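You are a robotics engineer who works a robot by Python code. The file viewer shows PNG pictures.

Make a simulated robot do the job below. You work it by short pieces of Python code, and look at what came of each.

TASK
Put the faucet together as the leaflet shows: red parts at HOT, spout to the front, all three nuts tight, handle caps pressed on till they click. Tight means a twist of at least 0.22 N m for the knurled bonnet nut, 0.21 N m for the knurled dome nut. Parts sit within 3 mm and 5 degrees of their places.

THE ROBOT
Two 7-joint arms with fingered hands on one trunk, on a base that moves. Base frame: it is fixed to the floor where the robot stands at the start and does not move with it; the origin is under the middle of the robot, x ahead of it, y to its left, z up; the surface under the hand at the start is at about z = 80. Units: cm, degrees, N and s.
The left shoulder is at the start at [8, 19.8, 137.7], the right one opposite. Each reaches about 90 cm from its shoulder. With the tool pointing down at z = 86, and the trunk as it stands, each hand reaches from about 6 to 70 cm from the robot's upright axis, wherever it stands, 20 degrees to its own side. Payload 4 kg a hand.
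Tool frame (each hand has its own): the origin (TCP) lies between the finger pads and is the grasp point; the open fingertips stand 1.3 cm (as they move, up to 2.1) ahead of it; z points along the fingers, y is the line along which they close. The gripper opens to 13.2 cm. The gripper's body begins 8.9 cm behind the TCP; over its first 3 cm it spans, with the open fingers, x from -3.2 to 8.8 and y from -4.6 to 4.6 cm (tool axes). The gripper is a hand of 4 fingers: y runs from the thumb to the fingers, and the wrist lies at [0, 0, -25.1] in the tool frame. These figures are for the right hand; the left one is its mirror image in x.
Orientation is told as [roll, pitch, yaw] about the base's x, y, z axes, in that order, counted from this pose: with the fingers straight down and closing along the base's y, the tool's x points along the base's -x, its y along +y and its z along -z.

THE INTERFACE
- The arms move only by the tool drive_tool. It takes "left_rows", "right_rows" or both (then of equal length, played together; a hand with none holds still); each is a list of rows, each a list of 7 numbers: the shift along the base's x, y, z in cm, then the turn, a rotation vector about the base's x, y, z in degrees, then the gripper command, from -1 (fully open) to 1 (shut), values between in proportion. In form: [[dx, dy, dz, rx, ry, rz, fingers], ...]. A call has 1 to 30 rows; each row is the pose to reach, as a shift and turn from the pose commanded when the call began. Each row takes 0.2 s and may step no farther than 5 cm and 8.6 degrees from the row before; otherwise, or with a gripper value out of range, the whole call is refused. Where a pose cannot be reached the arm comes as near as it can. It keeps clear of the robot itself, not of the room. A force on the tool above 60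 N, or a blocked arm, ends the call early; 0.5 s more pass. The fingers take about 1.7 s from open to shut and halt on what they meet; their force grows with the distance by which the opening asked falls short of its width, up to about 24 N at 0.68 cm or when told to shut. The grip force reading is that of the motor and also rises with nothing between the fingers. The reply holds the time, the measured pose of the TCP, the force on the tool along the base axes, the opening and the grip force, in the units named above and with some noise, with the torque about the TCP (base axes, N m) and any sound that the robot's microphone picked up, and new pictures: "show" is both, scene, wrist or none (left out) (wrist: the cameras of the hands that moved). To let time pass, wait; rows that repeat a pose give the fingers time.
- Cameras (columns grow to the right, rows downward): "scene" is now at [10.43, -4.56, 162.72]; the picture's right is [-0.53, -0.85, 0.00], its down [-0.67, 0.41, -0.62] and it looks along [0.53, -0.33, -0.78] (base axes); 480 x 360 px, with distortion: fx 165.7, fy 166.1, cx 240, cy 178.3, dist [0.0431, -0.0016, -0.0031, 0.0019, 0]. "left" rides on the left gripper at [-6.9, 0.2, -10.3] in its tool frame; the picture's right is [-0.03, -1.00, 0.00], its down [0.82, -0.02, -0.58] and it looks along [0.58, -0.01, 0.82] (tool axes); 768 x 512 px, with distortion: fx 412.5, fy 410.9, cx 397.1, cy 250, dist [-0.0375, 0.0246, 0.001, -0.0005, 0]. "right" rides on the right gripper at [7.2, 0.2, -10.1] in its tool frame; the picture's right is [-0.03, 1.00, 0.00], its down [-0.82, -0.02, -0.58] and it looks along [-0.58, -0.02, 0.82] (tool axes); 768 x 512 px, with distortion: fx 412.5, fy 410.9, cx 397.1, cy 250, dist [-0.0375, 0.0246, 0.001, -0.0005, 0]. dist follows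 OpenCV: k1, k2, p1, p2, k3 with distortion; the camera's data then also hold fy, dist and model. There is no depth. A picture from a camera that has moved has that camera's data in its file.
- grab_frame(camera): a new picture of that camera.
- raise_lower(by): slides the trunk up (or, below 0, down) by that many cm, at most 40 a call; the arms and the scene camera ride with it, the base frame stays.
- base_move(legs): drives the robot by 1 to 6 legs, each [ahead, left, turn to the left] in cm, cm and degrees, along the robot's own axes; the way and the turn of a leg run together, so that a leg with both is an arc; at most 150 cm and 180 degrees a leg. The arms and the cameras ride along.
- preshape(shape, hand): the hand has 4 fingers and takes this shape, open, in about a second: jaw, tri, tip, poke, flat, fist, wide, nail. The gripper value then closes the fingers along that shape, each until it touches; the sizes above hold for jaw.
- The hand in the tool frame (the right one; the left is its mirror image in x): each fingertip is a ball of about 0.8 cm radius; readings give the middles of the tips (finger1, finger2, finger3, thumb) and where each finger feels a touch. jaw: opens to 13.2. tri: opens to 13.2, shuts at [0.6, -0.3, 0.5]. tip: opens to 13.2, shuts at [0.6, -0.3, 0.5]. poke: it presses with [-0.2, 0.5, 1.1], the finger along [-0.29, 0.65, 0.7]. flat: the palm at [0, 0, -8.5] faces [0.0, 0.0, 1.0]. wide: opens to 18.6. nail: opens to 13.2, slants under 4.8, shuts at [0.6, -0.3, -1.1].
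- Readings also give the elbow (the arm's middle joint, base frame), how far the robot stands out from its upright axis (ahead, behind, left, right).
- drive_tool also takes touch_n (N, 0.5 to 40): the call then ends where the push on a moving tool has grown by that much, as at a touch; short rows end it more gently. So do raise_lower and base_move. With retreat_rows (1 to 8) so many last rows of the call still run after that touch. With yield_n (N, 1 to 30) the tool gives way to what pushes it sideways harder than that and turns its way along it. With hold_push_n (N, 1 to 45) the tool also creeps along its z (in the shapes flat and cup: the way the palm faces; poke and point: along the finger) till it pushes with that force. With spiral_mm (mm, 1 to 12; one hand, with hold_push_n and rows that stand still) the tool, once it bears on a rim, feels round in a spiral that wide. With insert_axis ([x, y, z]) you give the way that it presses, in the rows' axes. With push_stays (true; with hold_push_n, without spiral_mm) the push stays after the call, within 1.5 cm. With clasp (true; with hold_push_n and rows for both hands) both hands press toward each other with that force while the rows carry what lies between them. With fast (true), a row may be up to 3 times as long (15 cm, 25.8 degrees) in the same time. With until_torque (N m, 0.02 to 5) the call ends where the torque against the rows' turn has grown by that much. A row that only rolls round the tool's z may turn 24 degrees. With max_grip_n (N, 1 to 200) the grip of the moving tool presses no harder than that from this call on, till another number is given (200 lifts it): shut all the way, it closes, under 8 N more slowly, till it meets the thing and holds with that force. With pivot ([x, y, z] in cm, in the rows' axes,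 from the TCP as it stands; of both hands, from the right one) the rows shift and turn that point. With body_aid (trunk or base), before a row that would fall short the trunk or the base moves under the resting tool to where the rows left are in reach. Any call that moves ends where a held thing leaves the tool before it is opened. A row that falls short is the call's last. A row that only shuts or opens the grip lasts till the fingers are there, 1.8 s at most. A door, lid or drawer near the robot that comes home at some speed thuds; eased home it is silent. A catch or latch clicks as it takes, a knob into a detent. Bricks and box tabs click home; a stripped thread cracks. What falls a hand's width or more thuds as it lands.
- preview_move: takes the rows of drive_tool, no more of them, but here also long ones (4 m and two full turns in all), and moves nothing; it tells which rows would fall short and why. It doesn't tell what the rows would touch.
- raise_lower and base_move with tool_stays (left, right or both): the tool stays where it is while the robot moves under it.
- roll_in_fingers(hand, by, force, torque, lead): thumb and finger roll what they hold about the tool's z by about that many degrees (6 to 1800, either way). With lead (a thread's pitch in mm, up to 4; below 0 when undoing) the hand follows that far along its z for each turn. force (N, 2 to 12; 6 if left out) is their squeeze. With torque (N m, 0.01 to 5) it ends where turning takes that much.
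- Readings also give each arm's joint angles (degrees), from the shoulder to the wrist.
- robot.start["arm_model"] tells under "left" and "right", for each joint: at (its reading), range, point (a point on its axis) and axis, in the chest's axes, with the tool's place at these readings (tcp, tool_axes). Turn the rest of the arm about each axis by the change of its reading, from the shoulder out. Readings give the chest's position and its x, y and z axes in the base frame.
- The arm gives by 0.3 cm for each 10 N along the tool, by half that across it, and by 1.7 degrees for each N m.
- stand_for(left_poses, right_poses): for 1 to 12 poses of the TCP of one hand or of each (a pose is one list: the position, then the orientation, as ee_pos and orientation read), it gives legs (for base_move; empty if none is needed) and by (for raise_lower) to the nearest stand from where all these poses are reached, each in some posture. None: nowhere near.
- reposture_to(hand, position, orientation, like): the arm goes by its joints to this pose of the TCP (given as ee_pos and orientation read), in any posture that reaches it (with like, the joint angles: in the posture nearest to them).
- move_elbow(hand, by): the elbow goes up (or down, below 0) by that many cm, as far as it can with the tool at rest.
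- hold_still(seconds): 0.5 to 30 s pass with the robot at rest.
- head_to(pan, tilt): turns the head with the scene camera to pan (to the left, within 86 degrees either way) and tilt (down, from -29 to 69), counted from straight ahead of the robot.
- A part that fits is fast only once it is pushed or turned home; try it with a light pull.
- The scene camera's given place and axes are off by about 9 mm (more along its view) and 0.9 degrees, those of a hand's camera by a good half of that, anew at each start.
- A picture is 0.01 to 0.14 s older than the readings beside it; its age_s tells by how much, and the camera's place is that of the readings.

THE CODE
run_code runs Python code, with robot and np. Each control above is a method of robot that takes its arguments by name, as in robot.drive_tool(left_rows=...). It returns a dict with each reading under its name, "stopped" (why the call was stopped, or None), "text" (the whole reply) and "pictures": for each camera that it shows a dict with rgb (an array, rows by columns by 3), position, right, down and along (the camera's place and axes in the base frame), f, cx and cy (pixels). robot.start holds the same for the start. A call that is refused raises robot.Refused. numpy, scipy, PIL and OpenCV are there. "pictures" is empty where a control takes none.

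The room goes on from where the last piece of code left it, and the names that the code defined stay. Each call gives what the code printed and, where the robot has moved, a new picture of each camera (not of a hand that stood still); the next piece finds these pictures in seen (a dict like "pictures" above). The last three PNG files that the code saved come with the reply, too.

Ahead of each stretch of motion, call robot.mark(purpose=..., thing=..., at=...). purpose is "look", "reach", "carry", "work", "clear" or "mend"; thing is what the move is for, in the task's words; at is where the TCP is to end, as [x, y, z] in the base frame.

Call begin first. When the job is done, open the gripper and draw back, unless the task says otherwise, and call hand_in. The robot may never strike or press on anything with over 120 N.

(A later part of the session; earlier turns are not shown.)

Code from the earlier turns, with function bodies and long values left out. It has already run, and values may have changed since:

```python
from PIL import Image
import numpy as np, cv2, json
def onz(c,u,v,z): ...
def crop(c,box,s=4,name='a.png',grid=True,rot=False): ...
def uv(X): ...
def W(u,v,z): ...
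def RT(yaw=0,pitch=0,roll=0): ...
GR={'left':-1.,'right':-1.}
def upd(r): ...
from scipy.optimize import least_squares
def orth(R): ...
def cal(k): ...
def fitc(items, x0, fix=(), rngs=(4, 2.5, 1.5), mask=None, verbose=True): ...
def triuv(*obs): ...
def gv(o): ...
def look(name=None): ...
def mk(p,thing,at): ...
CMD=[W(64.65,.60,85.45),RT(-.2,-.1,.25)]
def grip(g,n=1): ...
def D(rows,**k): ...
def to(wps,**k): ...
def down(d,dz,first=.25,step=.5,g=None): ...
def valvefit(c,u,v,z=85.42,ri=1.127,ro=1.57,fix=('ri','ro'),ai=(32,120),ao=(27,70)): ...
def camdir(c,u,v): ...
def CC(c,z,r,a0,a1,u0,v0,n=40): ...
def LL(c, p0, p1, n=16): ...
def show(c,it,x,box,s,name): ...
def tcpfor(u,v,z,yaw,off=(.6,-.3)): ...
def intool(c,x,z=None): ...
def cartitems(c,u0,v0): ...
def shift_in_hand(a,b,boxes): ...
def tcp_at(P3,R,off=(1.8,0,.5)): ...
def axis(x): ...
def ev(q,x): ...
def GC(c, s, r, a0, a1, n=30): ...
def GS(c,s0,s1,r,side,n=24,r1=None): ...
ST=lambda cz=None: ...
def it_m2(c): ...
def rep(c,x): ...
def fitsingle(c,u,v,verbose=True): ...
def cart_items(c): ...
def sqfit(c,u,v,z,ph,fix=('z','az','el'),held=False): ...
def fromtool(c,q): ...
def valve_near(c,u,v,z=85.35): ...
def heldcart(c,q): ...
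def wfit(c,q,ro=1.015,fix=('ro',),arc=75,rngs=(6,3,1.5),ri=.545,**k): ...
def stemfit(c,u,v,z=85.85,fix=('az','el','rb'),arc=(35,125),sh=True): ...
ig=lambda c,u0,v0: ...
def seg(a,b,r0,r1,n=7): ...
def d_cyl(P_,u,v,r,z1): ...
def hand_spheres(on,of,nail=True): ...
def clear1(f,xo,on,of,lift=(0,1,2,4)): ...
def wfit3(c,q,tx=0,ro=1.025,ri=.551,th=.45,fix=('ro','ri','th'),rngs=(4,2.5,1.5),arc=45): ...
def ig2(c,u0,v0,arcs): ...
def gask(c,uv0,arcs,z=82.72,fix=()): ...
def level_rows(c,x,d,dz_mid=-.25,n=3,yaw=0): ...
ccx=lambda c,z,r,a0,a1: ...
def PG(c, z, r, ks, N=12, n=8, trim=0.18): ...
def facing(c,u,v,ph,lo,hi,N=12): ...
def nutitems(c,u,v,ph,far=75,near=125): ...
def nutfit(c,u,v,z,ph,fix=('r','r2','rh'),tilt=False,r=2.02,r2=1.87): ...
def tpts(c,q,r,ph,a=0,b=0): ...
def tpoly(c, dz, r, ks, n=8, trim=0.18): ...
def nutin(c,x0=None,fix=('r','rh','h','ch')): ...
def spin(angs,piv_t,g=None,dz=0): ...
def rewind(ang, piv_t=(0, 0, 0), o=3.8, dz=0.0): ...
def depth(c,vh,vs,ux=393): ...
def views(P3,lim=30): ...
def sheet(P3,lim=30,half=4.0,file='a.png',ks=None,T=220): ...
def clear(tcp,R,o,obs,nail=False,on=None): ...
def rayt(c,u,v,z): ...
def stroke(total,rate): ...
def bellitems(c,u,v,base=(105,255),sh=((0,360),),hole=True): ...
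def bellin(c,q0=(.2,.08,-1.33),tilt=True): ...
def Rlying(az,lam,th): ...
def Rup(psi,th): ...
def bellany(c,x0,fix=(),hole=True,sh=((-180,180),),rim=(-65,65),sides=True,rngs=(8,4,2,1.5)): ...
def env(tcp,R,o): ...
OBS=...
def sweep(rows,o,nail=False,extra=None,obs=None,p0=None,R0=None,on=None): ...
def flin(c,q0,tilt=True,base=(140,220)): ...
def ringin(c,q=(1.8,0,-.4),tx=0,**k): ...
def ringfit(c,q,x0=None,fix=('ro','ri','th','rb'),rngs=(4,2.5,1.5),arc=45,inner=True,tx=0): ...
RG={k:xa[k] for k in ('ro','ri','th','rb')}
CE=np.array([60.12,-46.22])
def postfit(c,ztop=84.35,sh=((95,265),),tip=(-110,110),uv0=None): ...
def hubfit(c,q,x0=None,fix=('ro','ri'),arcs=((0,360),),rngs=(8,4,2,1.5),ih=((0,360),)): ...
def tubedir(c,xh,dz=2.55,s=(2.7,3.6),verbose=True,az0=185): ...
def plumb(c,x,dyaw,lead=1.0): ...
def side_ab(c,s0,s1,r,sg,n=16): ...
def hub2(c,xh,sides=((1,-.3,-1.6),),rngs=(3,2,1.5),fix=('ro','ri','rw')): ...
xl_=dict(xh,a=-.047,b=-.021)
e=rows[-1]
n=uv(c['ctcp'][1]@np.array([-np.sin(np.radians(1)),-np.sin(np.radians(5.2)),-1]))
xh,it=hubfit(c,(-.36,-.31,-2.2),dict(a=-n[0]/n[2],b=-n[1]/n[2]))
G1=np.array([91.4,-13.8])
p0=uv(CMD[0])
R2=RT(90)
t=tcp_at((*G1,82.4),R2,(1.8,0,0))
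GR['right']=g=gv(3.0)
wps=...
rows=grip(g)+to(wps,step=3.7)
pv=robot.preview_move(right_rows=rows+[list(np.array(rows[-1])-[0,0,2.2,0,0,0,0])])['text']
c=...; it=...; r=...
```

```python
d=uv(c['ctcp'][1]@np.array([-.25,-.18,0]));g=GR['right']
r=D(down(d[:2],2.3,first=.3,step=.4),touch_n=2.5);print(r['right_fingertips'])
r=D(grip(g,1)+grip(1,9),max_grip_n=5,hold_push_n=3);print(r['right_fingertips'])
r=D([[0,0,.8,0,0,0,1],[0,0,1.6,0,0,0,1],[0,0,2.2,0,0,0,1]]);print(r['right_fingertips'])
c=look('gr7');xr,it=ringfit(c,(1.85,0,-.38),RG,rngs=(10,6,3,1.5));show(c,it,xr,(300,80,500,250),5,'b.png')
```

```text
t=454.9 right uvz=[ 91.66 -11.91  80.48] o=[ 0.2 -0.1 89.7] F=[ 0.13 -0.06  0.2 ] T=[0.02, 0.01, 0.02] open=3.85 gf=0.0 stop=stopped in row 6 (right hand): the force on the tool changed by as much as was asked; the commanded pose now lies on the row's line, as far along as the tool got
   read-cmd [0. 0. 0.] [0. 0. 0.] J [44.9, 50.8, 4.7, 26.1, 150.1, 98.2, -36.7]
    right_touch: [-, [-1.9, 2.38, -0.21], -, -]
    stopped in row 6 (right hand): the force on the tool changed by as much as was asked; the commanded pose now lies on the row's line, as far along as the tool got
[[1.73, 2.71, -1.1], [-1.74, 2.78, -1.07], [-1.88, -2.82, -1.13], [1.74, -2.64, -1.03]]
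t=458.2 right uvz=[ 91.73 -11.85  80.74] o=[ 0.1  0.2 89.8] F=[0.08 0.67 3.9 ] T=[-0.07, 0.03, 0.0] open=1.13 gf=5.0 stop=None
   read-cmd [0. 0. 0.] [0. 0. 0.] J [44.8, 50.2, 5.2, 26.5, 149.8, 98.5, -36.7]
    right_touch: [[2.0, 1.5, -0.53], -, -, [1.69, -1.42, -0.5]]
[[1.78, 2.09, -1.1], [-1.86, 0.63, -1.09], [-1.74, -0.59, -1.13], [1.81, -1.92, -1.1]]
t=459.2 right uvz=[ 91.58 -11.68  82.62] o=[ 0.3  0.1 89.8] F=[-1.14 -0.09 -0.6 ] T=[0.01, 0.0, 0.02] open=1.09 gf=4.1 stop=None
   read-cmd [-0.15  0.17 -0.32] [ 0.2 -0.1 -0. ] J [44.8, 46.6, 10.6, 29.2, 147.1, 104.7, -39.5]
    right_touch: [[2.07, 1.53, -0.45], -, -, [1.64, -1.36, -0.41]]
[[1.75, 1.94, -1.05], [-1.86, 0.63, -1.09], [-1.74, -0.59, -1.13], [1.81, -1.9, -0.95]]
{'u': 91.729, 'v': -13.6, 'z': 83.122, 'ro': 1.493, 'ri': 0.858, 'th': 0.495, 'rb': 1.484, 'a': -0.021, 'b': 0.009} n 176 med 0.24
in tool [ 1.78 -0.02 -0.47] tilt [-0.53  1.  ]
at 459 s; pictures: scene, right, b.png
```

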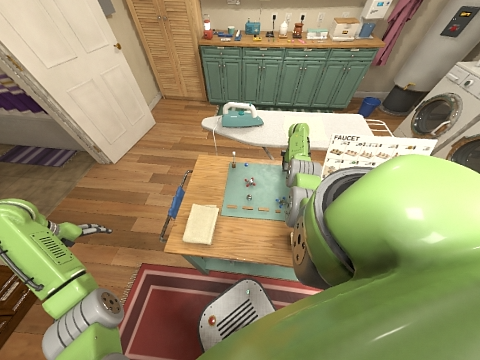

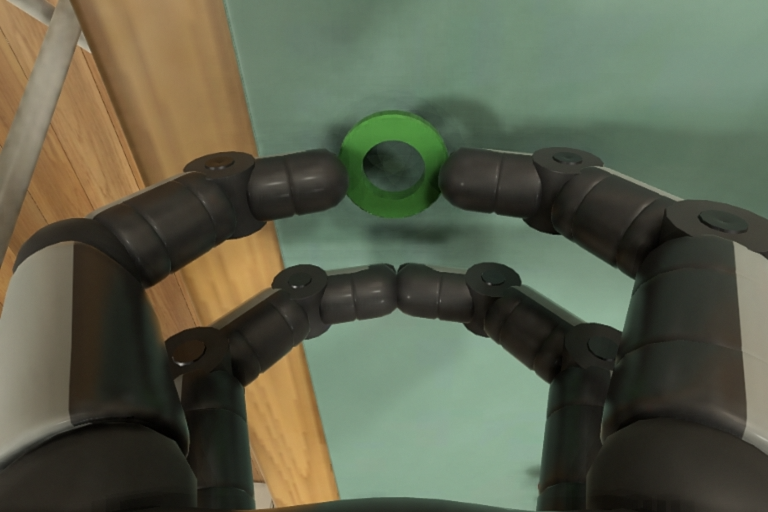

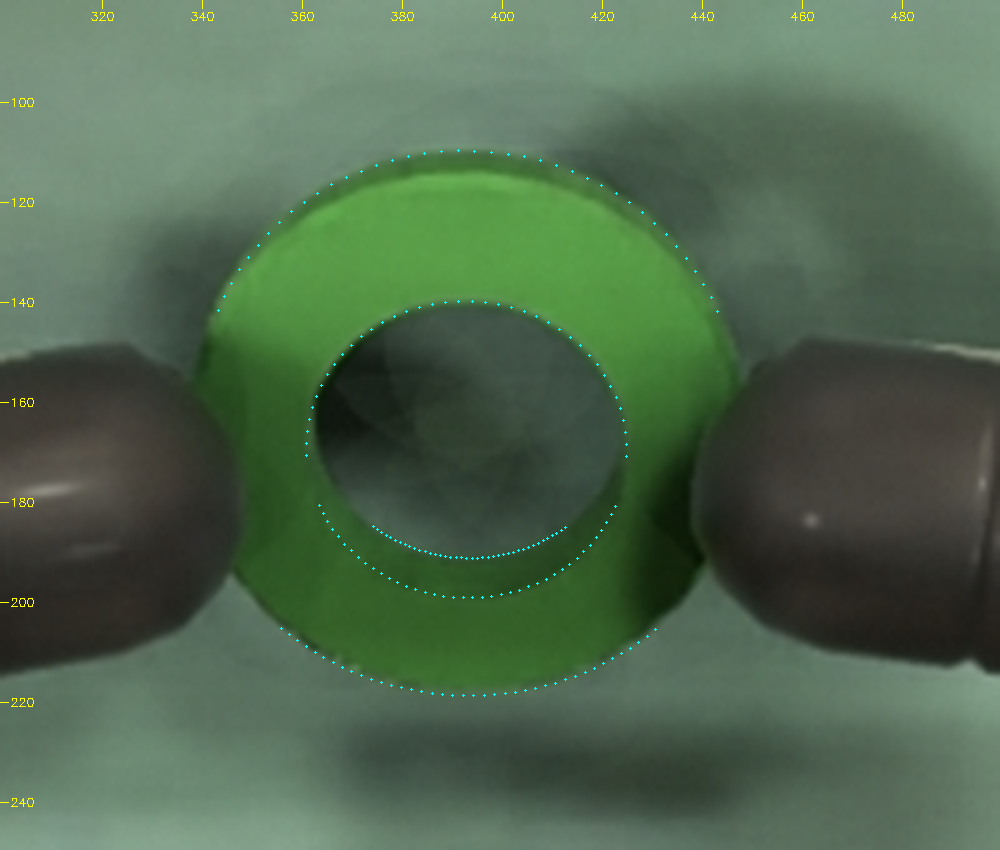

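```python
R1=RT(90);pe=tcp_at((*CE,91.3),R1,(1.78,-.02,0))
rows=to([((87.5,-12.5,85.8),R1),((74,-22,90),R1),((64.5,-37,92),R1),((pe[0]+.4,pe[1]+.8,91.9),R1),(pe,R1)],step=3.9)
OBS['tube']=(52,-46.1,2,90.4)
pv=robot.preview_move(right_rows=rows)['text'];print(len(rows),pv,sweep(rows,0,nail=True,on=2.2))
if pv.startswith('every'):
    mk('carry','second green ring',W(pe[0],pe[1],89.1))
    r=D(rows);print(r['right_fingertips']);c=look('gr8');Image.fromarray(c['rgb']).save('a.png')
    xr,it=ringfit(c,(1.78,0,-.47),RG,inner=False);show(c,it,xr,(300,50,500,250),5,'b.png')
```

```text
15 every row is in reach
right fingertips at the last pose, as now bent (base frame): [[38.9, -63.1, 92.1], [41.3, -60.2, 92.1], [42.5, -60.6, 92.1], [42.5, -64.4, 92.0]] {'cen': (1.48, 14)}
t=462.6 right uvz=[ 59.88 -44.32  91.03] o=[ 0.1 -0.4 90.3] F=[ 0.1  -0.28  0.2 ] T=[-0.03, 0.0, -0.03] open=1.04 gf=4.9 stop=None
   read-cmd [-0.22  0.12 -0.27] [ 0.1 -0.4  0.3] J [94.2, 2.6, 61.7, 43.6, 127.2, 138.8, -109.5]
    right_touch: [[1.94, 1.55, -0.32], -, -, [1.87, -1.39, -0.3]]
[[1.78, 2.02, -0.9], [-1.86, 0.63, -1.09], [-1.74, -0.59, -1.13], [1.81, -1.87, -1.1]]
{'u': 60.049, 'v': -46.115, 'z': 91.554, 'ro': 1.493, 'ri': 0.858, 'th': 0.495, 'rb': 1.484, 'a': 0.032, 'b': -0.028} n 119 med 0.19
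in tool [ 1.82  0.04 -0.48] tilt [ 2.02 -1.96]
at 463 s; pictures: scene, right, a.png, b.png
```

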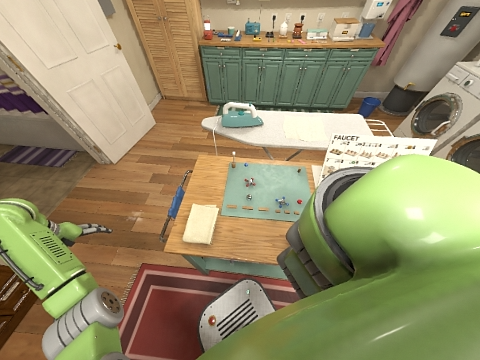

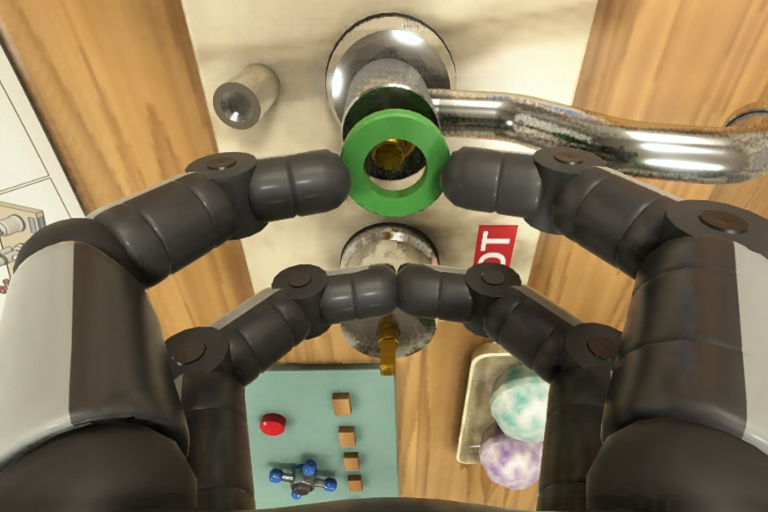

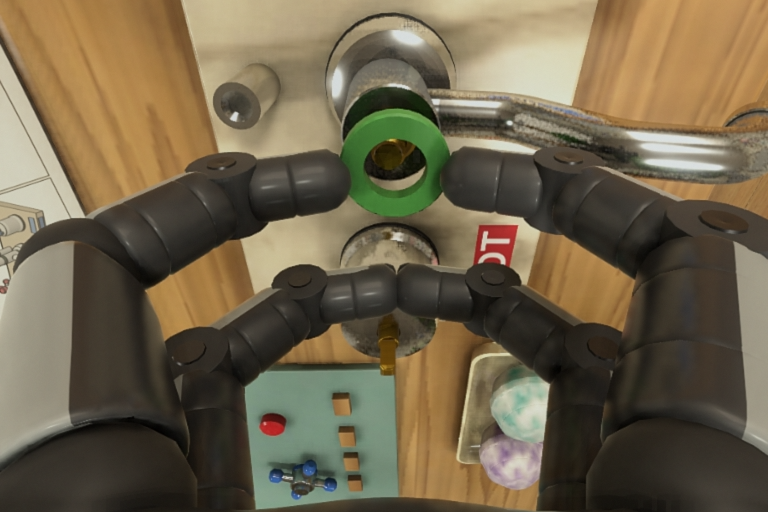

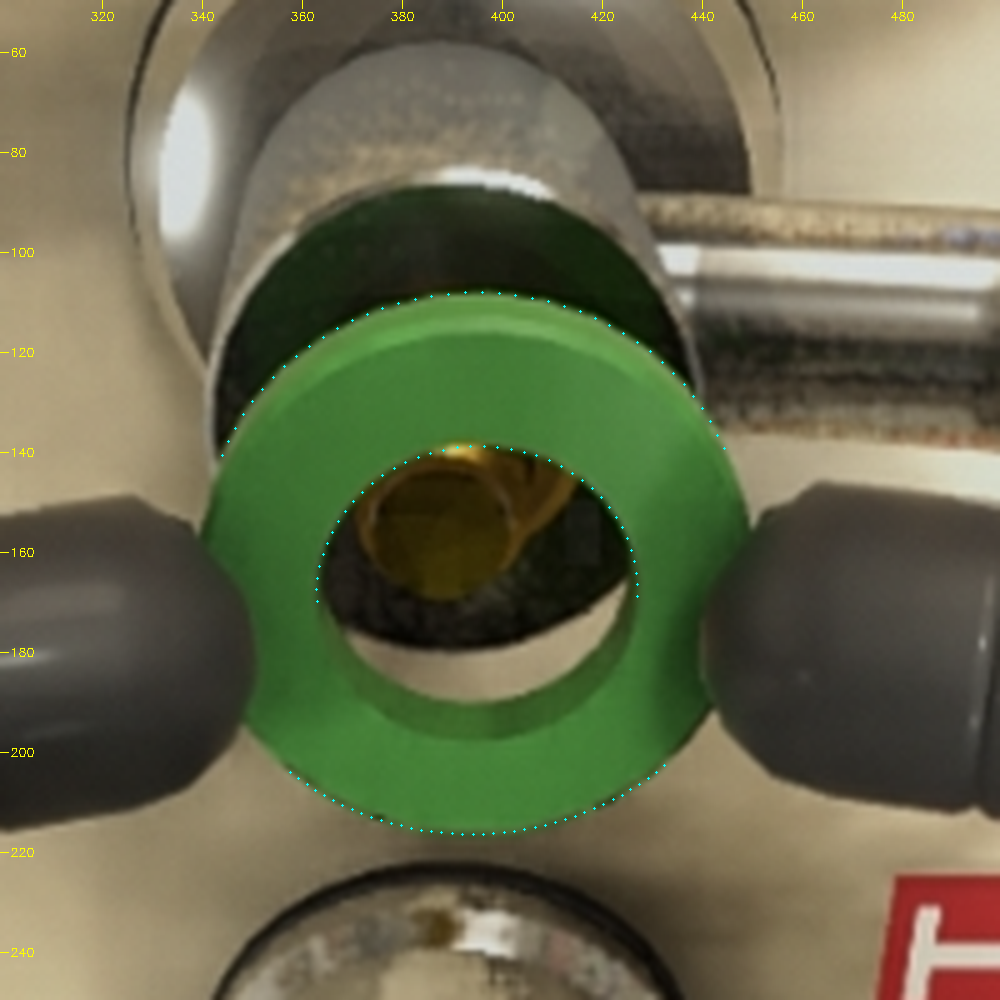

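```python
ith=[CC(c,'z','r',105,255,*CE),CC(c,'z','r',-25,25,*CE)]
xh=fitc(ith,dict(u=60.2,v=-46.2,z=89.05,r=1.571),fix=('r',),rngs=(8,4,1.5));print('hub',intool(c,xh))
P=uv(onz(c,388,156.5,xh['z']+1.55));print('tip',intool(c,dict(u=P[0],v=P[1],z=P[2])))
xf,itf=postfit(c,sh=((110,250),))
e=(intool(c,xh)*.4+intool(c,dict(u=P[0],v=P[1],z=P[2]))*.6)-intool(c,xr);e[2]=0;print(e)
d=uv(c['ctcp'][1]@e)+uv(c['ctcp'][0]-CMD[0])*[.3,.3,0]
r=D(down(d[:2],2.7,first=.1,step=.35),touch_n=2)
c=look('gr9');crop(c,(290,60,510,260),4,'b.png');Image.fromarray(c['rgb']).save('a.png')
```

```text
{'u': 60.181, 'v': -46.004, 'z': 88.734, 'r': 1.571} n 80 med 0.03
hub [ 1.73 -0.1   2.35]
tip [ 1.67 -0.17  0.8 ]
{'u': 60.032, 'v': -46.352, 'z': 86.115} n 28 med 0.18
flange [2.1  0.04 4.96] [2.07 0.05 1.08]
[-0.13 -0.18  0.  ]
t=464.8 right uvz=[ 60.1  -44.24  89.05] o=[ 0.1 -0.2 90.3] F=[ 1.04 -1.11  0.2 ] T=[-0.05, -0.02, -0.04] open=1.07 gf=5.2 stop=stopped in row 9 (right hand): the force on the tool changed by as much as was asked; the commanded pose now lies on the row's line, as far along as the tool got
   read-cmd [0. 0. 0.] [0. 0. 0.] J [93.9, 2.9, 57.9, 45.2, 129.8, 134.9, -106.5]
    right_touch: [[1.94, 1.48, -0.26], -, -, [2.03, -1.47, -0.41]]
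    stopped in row 9 (right hand): the force on the tool changed by as much as was asked; the commanded pose now lies on the row's line, as far along as the tool got
at 465 s; pictures: scene, right, b.png, a.png
```

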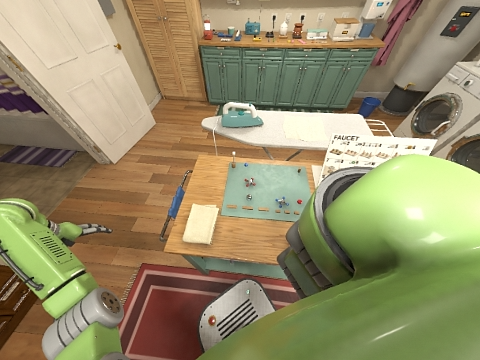

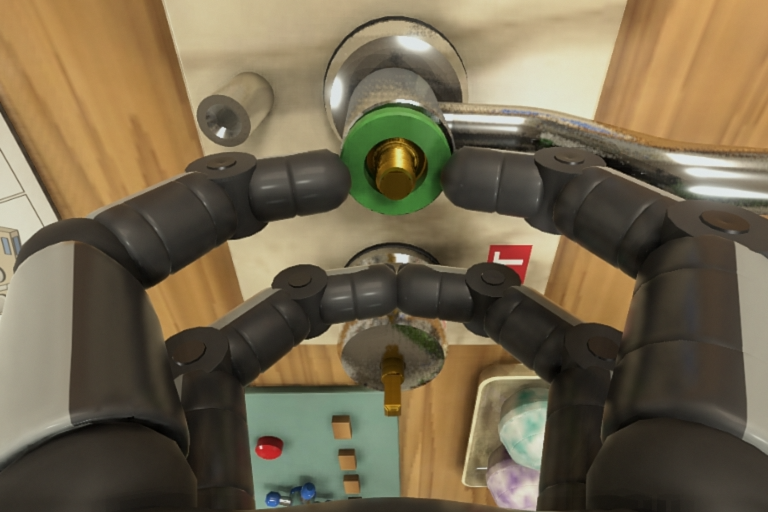

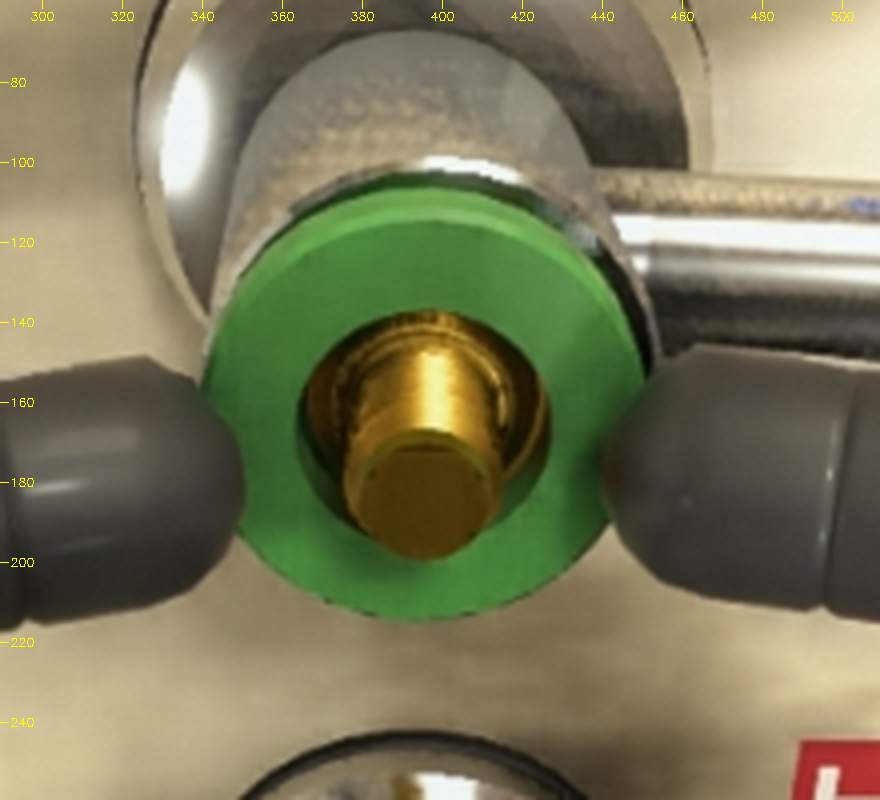

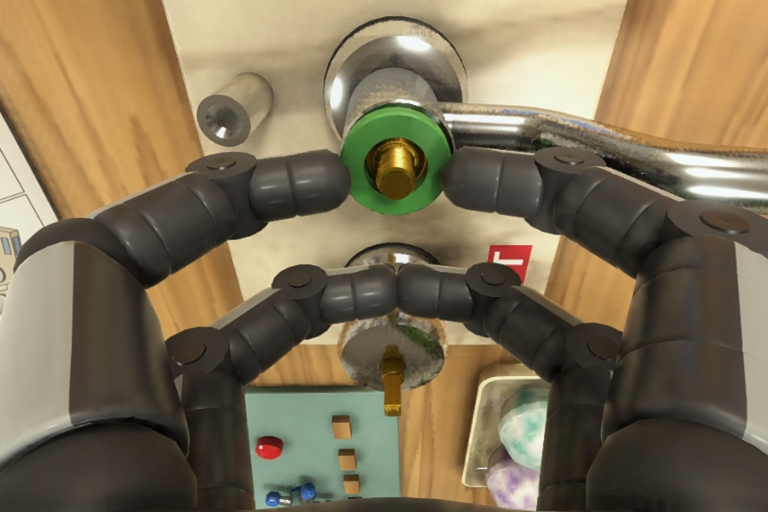

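```python
sheet((70.8,8.2,82.2),34,2.6,'a.png',T=220);crop(cal('na3'),(600,130,740,260),7,'b.png');crop(cal('be15'),(235,395,320,480),10,'c.png')
```

```text
at 465 s; pictures: a.png, b.png, c.png
```

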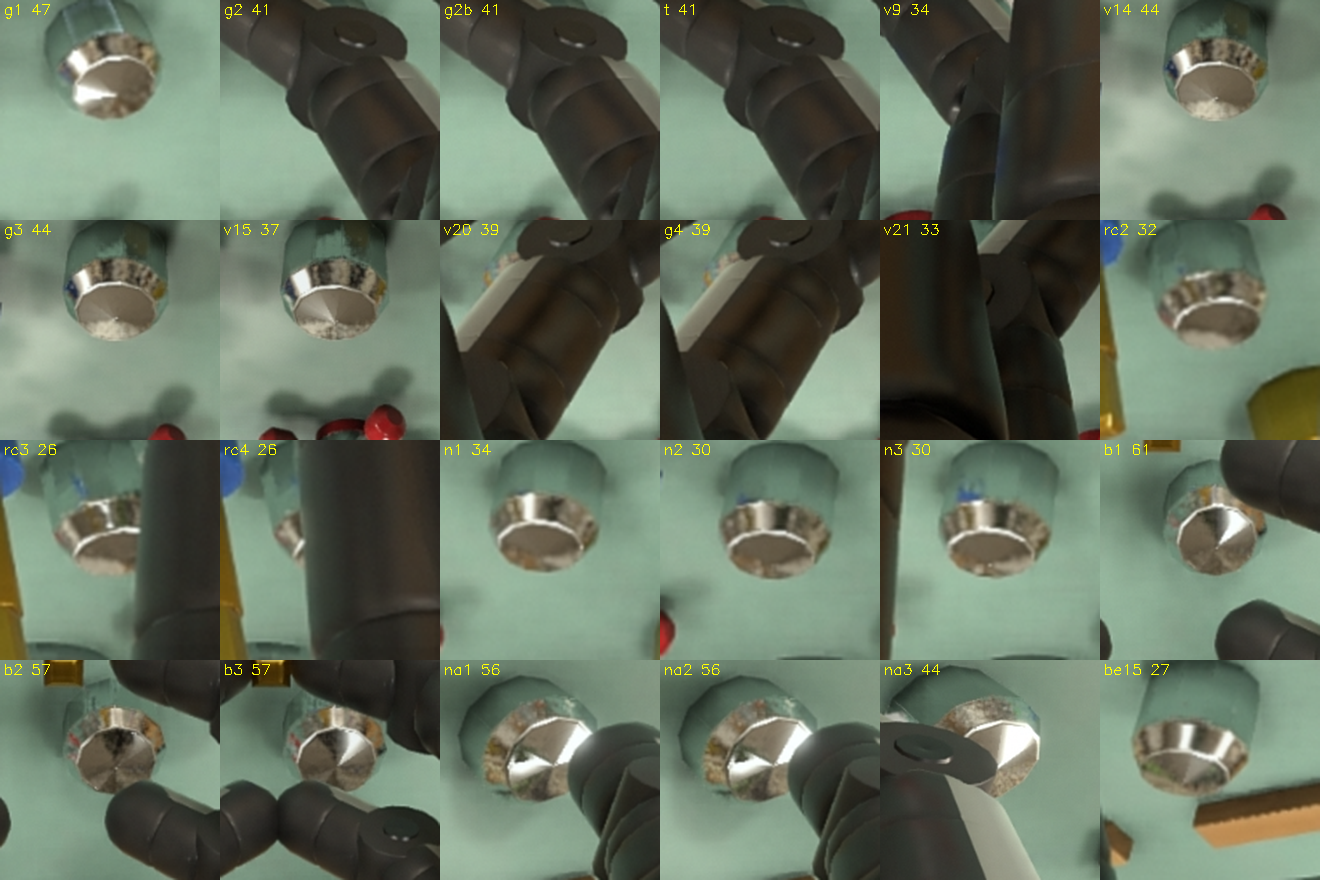

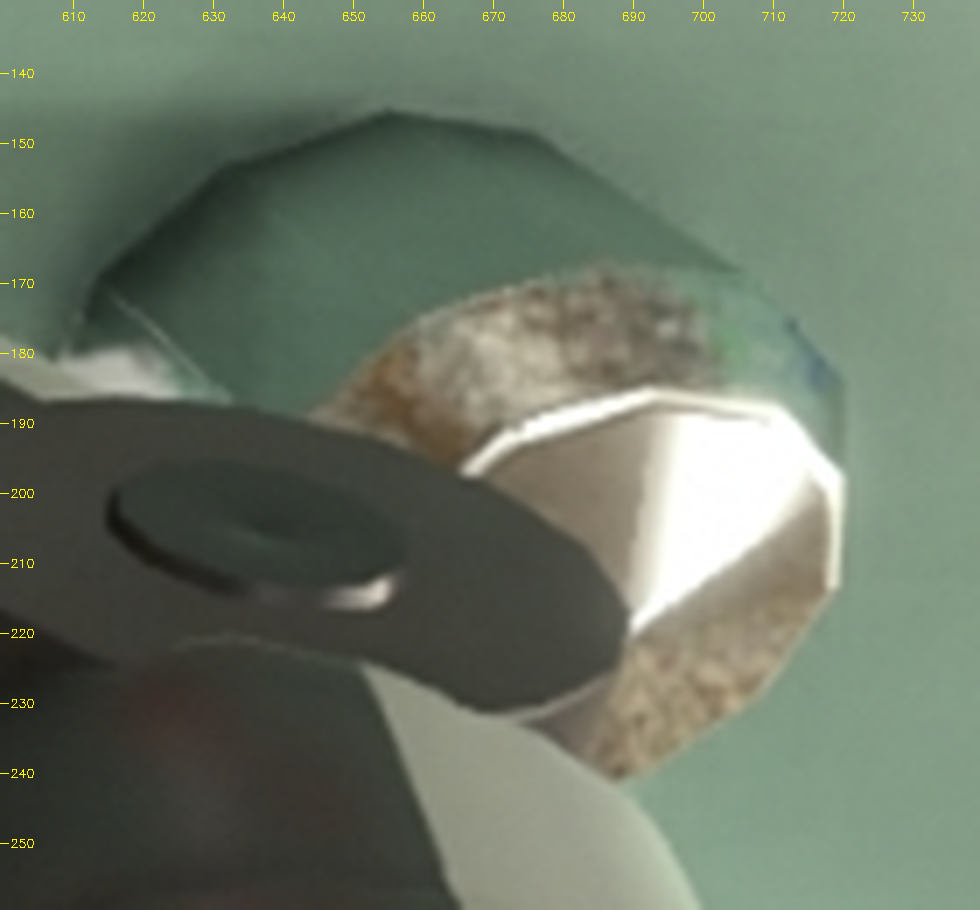

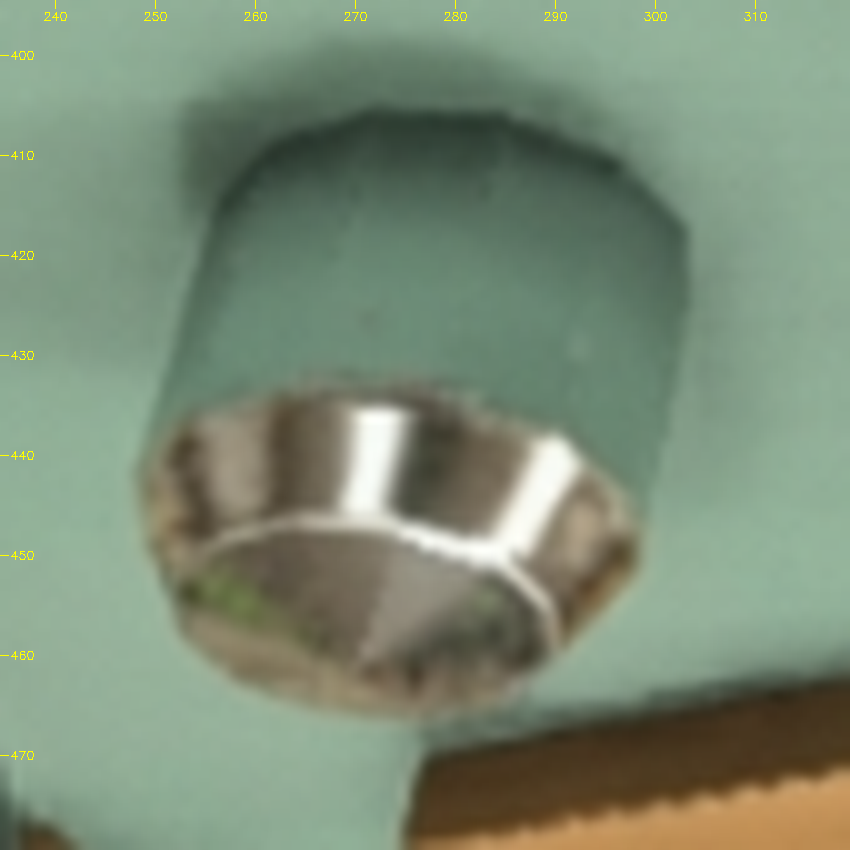

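```python
print(triuv(('be15',270.5,460.5),('na3',689.5,220)))
for px in [(655,145.3),(632,153),(676,148.5),(613.5,169)]: print('base',uv(onz(cal('na3'),*px,80.88)).round(2))
for px in [(272,405.2),(285,405.7),(296,410.5),(303.3,417.5),(261.5,409)]: print('base',uv(onz(cal('be15'),*px,80.88)).round(2))
def domeitems(c,u,v,ph,base=(125,180),top=(110,180),topfar=(0,60),mid=(125,180)):
    it=PG(c,'z-H','r',facing(c,u,v,ph,*base)) if base else []
    if top: it+=PG(c,'z-d1','r1',facing(c,u,v,ph,*top))
    if topfar: it+=PG(c,'z-d1','r1',facing(c,u,v,ph,*topfar))
    if mid: it+=PG(c,'z-d2','r',facing(c,u,v,ph,*mid))
    return it
```

```text
[70.58  8.57 83.27] [array([0. , 0.1]), array([-0.1, -0.1])]
[70.58  8.57 83.27]
base [71.99  8.45 80.88]
base [71.92  9.16 80.88]
base [71.68  7.77 80.88]
base [71.49  9.75 80.88]
base [72.05  8.34 80.88]
base [71.78  7.67 80.88]
base [71.17  7.28 80.88]
base [70.42  7.19 80.88]
base [71.91  9.08 80.88]
at 465 s; pictures: none, as the robot has not moved
```

```python
DN=np.array([70.6,8.58]);R2=RT(129);p0=uv(CMD[0]);g=gv(3.3)
GR['right']=g
wps=[((p0[0],p0[1],91.2),None,g),((p0[0]+1.5,p0[1]+4,92.3),RT(93),gv(4.2)),((66,-20,92),RT(110),gv(9)),((70,3,90),RT(127),-1),((*DN,89),R2,-1)]
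rows=grip(g)+to(wps,step=4.1);GR['right']=1
OBS.pop('dn')
pv=robot.preview_move(right_rows=rows)['text'];print(len(rows),pv,sweep(rows[:5],4,nail=True),sweep(rows[5:],13.2))
if pv.startswith('every'):
    mk('reach','dome nut',W(*DN,82.5))
    r=D(rows);r=upd(robot.preshape(shape='jaw',hand='right'));GR['right']=-1
    c=look('dn1');Image.fromarray(c['rgb']).save('a.png');crop(c,(340,70,450,190),8,'b.png')
```

```text
17 every row is in reach
right fingertips at the last pose, as now bent (base frame): [[68.0, -18.2, 90.0], [68.1, -14.3, 90.0], [69.3, -13.9, 90.0], [71.7, -16.9, 90.0]] {'hots': (2.31, 4), 'cen': (1.48, 0), 'hubc': (0.81, 0), 'tube': (0.52, 0)} {}
t=470.0 right uvz=[70.56  8.54 88.97] o=[  0.1  -0.3 128.7] F=[-0.38  0.18  0.1 ] T=[-0.04, 0.01, -0.02] open=13.12 gf=0.1 stop=None
   read-cmd [-0.04 -0.04 -0.03] [ 0.1 -0.3 -0.3] J [18.2, -17.9, 65.3, 63.5, 122.9, 144.4, -76.1]
at 471 s; pictures: scene, right, a.png, b.png
```

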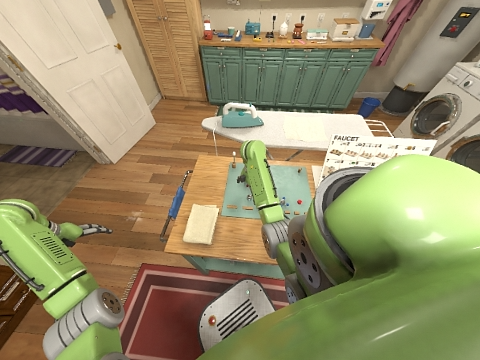

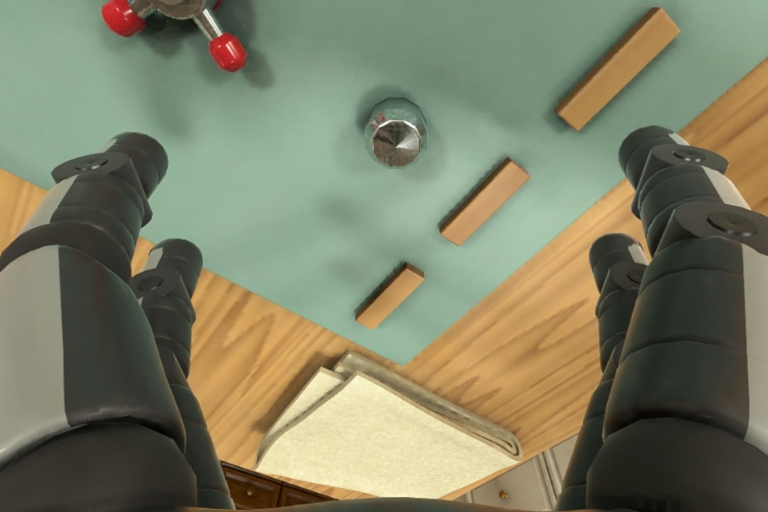

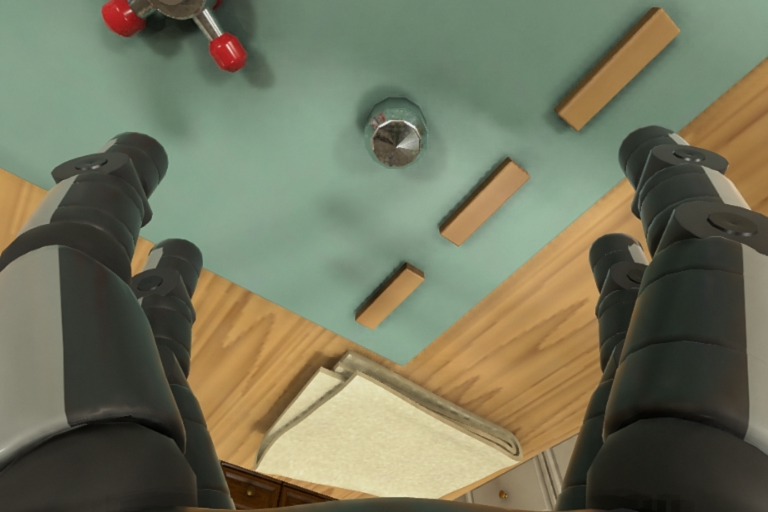

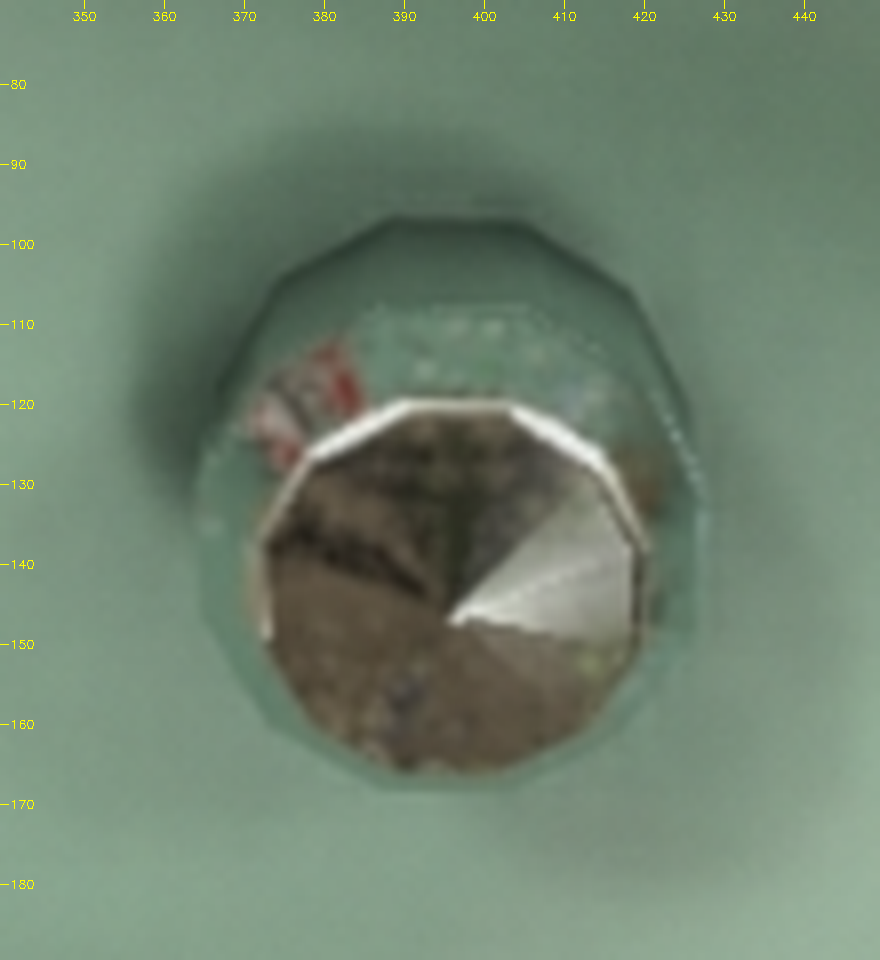

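```python
pts=[uv(onz(c,*px,80.88))[:2] for px in [(388.5,96.7),(405,97),(418,105.5),(374.5,104.3)]]
s_=least_squares(lambda y:[np.hypot(*(p_-y[:2]))-1.41 for p_ in pts],DN);print('centre by base',s_.x)
for z in (82.3,82.5,82.7):
    a_,b_=uv(onz(c,396.5,107.5,z)),uv(onz(c,395.5,168.5,z));print(z,((a_+b_)/2).round(2),np.linalg.norm(a_-b_).round(2))
for z in (83.0,83.2):
    a_,b_=uv(onz(c,396.5,120,z)),uv(onz(c,395.5,166,z));print(z,((a_+b_)/2).round(2),np.linalg.norm(a_-b_).round(2))
for z in (83.3,83.5): print(uv(onz(c,395.7,147,z)).round(2))
q=intool(c,dict(u=s_.x[0],v=s_.x[1],z=80.88));print(q)
```

```text
centre by base [70.64  8.51]
82.3 [70.59  8.56 82.3 ] 2.75
82.5 [70.64  8.5  82.5 ] 2.72
82.7 [70.69  8.44 82.7 ] 2.68
83.0 [70.64  8.51 83.  ] 2.02
83.2 [70.68  8.45 83.2 ] 1.99
[70.63  8.54 83.3 ]
[70.68  8.48 83.5 ]
[0.12 0.06 8.07]
at 471 s; pictures: none, as the robot has not moved
```

```python
d=uv(c['ctcp'][1]@np.array([.12,.05,0]));g=gv(2.2)
zs=np.array([.3,.9,1.7,2.6,3.5,4.4,5.2,5.9,6.4,6.62]);gs=np.r_[np.linspace(-1,g,8)[1:],g,g,g]
rows=[[*map(float,W(d[0]*min(1,z/3),d[1]*min(1,z/3),-z)),0,0,0,float(gg)] for z,gg in zip(zs,gs)]
r=D(rows,max_grip_n=8);c=look('dn2')
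def domein(c,q,ph=None,tilt=False,rngs=(5,3,1.5),base=True):
    # q: tip of the crown in the tool frame
    P=fromtool(c,q);u,v=P[:2];ph=camdir(c,u,v)+180+15 if ph is None else ph
    it=PG(c,'z-.33',1.04,facing(c,u,v,ph,100,180))+PG(c,'z-.33',1.04,facing(c,u,v,ph,0,80))+(PG(c,'z-2.47',1.41,facing(c,u,v,ph,160 if base==2 else 130,180)) if base else [])
    x=dict(u=u,v=v,z=P[2],ph=ph)
    if tilt: x.update(a=0,b=0)
    x=fitc(it,x,rngs=rngs);print('in tool',intool(c,x),'phase',round((x['ph']-camdir(c,u,v))%30,1));return x,it
xd,it=domein(c,(0,0,-1.02));show(c,it,xd,(330,140,470,290),6,'b.png')
```

```text
t=473.4 right uvz=[70.64  8.45 82.24] o=[  0.2  -0.3 128.6] F=[ 0.45 -0.37 -0.1 ] T=[0.01, 0.01, 0.0] open=2.17 gf=0.1 stop=None
   read-cmd [ 0.01 -0.01 -0.14] [ 0.2 -0.3 -0.4] J [18.5, -14.1, 51.4, 66.2, 133.0, 130.3, -66.3]
{'u': 70.663, 'v': 8.607, 'z': 83.484, 'ph': 322.36} n 83 med 0.24
in tool [-0.04  0.05 -1.19] phase 14.4
at 473 s; pictures: scene, right, b.png
```

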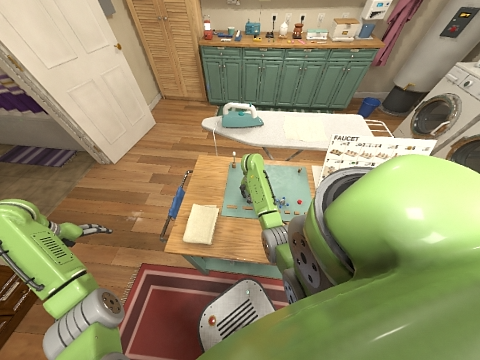

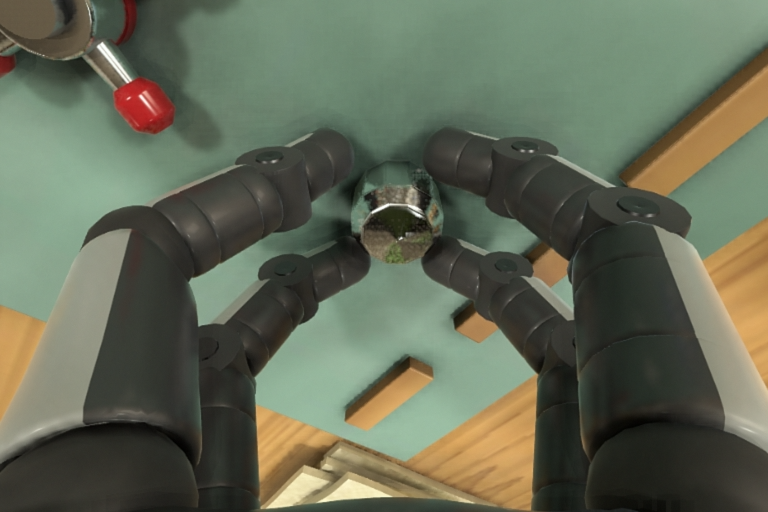

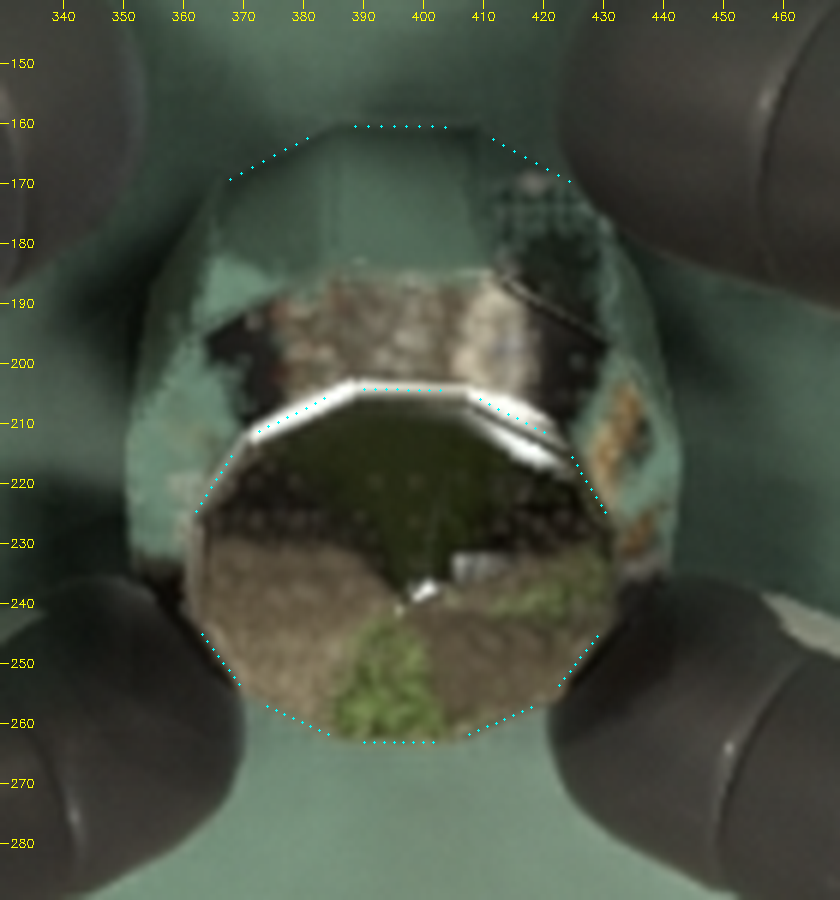

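```python
r=D([[0,0,.12,0,0,0,gv(1.6)],[0,0,.15,0,0,0,1.],[0,0,.15,0,0,0,1.]],max_grip_n=8);print(r['right_fingertips'])
mk('carry','dome nut',W(*CE,91.2))
p0=uv(CMD[0]);r=D(to([((p0[0],p0[1],p0[2]+1.3),None),((69.7,4.5,85.3),RT(130))],step=1.6));print(r['right_fingertips'])
c=look('dn3');xd,it=domein(c,(0,0,-1.05),tilt=True,base=2);show(c,it,xd,(330,140,470,290),6,'b.png')
```

```text
t=474.9 right uvz=[70.71  8.38 82.35] o=[  0.2  -0.3 128.6] F=[-0.83  0.23  0.  ] T=[0.02, -0.02, 0.01] open=0.68 gf=5.3 stop=None
   read-cmd [ 0.08 -0.08 -0.18] [ 0.2 -0.3 -0.4] J [18.5, -14.1, 51.7, 66.1, 132.8, 130.6, -66.5]
    right_touch: [[1.29, 0.4, 0.41], -, [-1.34, -0.42, 0.24], [1.44, -0.67, 0.36]]
[[1.76, 0.44, 0.24], [-1.78, 0.58, 0.33], [-1.83, -0.73, 0.34], [1.94, -0.85, 0.41]]
t=476.5 right uvz=[69.64  4.36 85.25] o=[ -0.1  -0.3 129.7] F=[ 0.95  0.02 -1.3 ] T=[-0.02, 0.02, 0.01] open=0.26 gf=8.4 stop=None
   read-cmd [-0.06 -0.14 -0.05] [-0.1 -0.3 -0.3] J [23.9, -21.4, 59.9, 69.0, 128.5, 137.1, -77.2]
    right_touch: [[1.32, 0.25, 0.3], -, [-1.5, -0.37, 0.35], [1.25, -0.49, 0.31]]
[[1.78, 0.34, 0.33], [-1.77, 0.6, 0.4], [-1.83, -0.73, 0.34], [1.92, -0.59, 0.27]]
{'u': 70.259, 'v': 4.075, 'z': 87.303, 'ph': 334.113, 'a': 0.223, 'b': -0.049} n 64 med 0.17
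in tool [ 0.57 -0.04 -2.08] phase 25.4
at 477 s; pictures: scene, right, b.png
```

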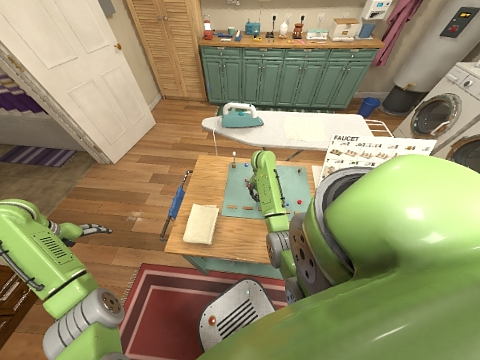

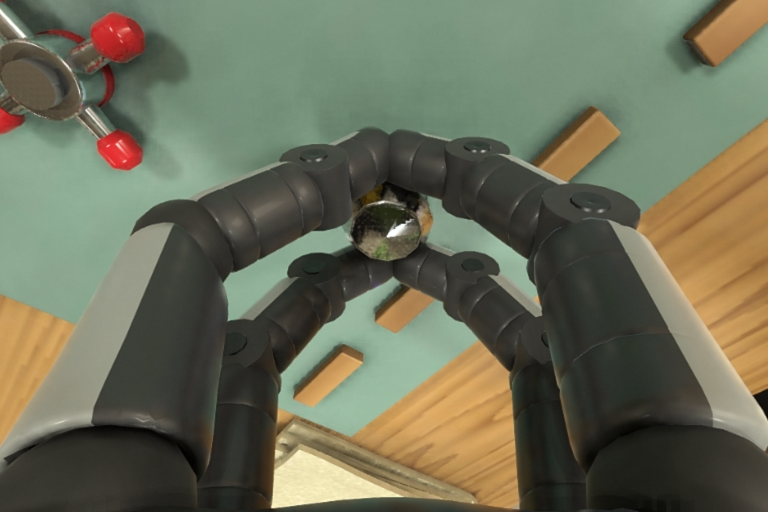

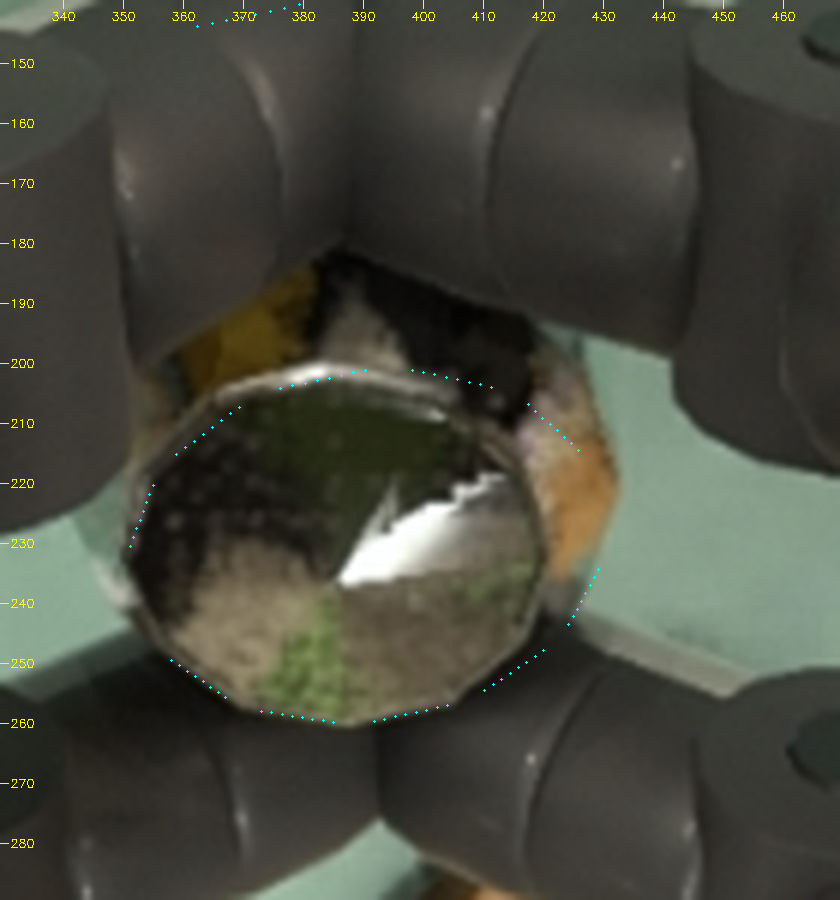

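```python
import inspect
print(OBS)
c=look('dn4');crop(c,(280,130,520,370),4,'a.png');Image.fromarray(c['rgb']).save('b.png')
```

```text
{'hot': (60.3, -36, 2.55, 87.8), 'hots': (60.24, -36, 0.5, 90.2), 'cen': (60.1, -46.25, 0.5, 90.6), 'rodh': (65.85, -46.35, 0.9, 85.8), 'rcap': (70.85, -17.3, 1.1, 81.9), 'bh': (69.35, -8.55, 3.3, 82.7), 'rh': (80.2, 8.5, 3.3, 82.7), 'ball1': (50, -22.5, 3, 86), 'ball2': (50, -16, 3, 86), 'knob': (91.65, 18.75, 0.85, 93), 'cold': (59.92, -56.43, 2.55, 87.8), 'colds': (59.92, -56.43, 0.5, 90.2), 'peg': (91.3, -19.55, 0.8, 84.3), 'hubc': (60.1, -46.25, 1.62, 89.05), 'tube': (52, -46.1, 2, 90.4)}
at 477 s; pictures: a.png, b.png
```

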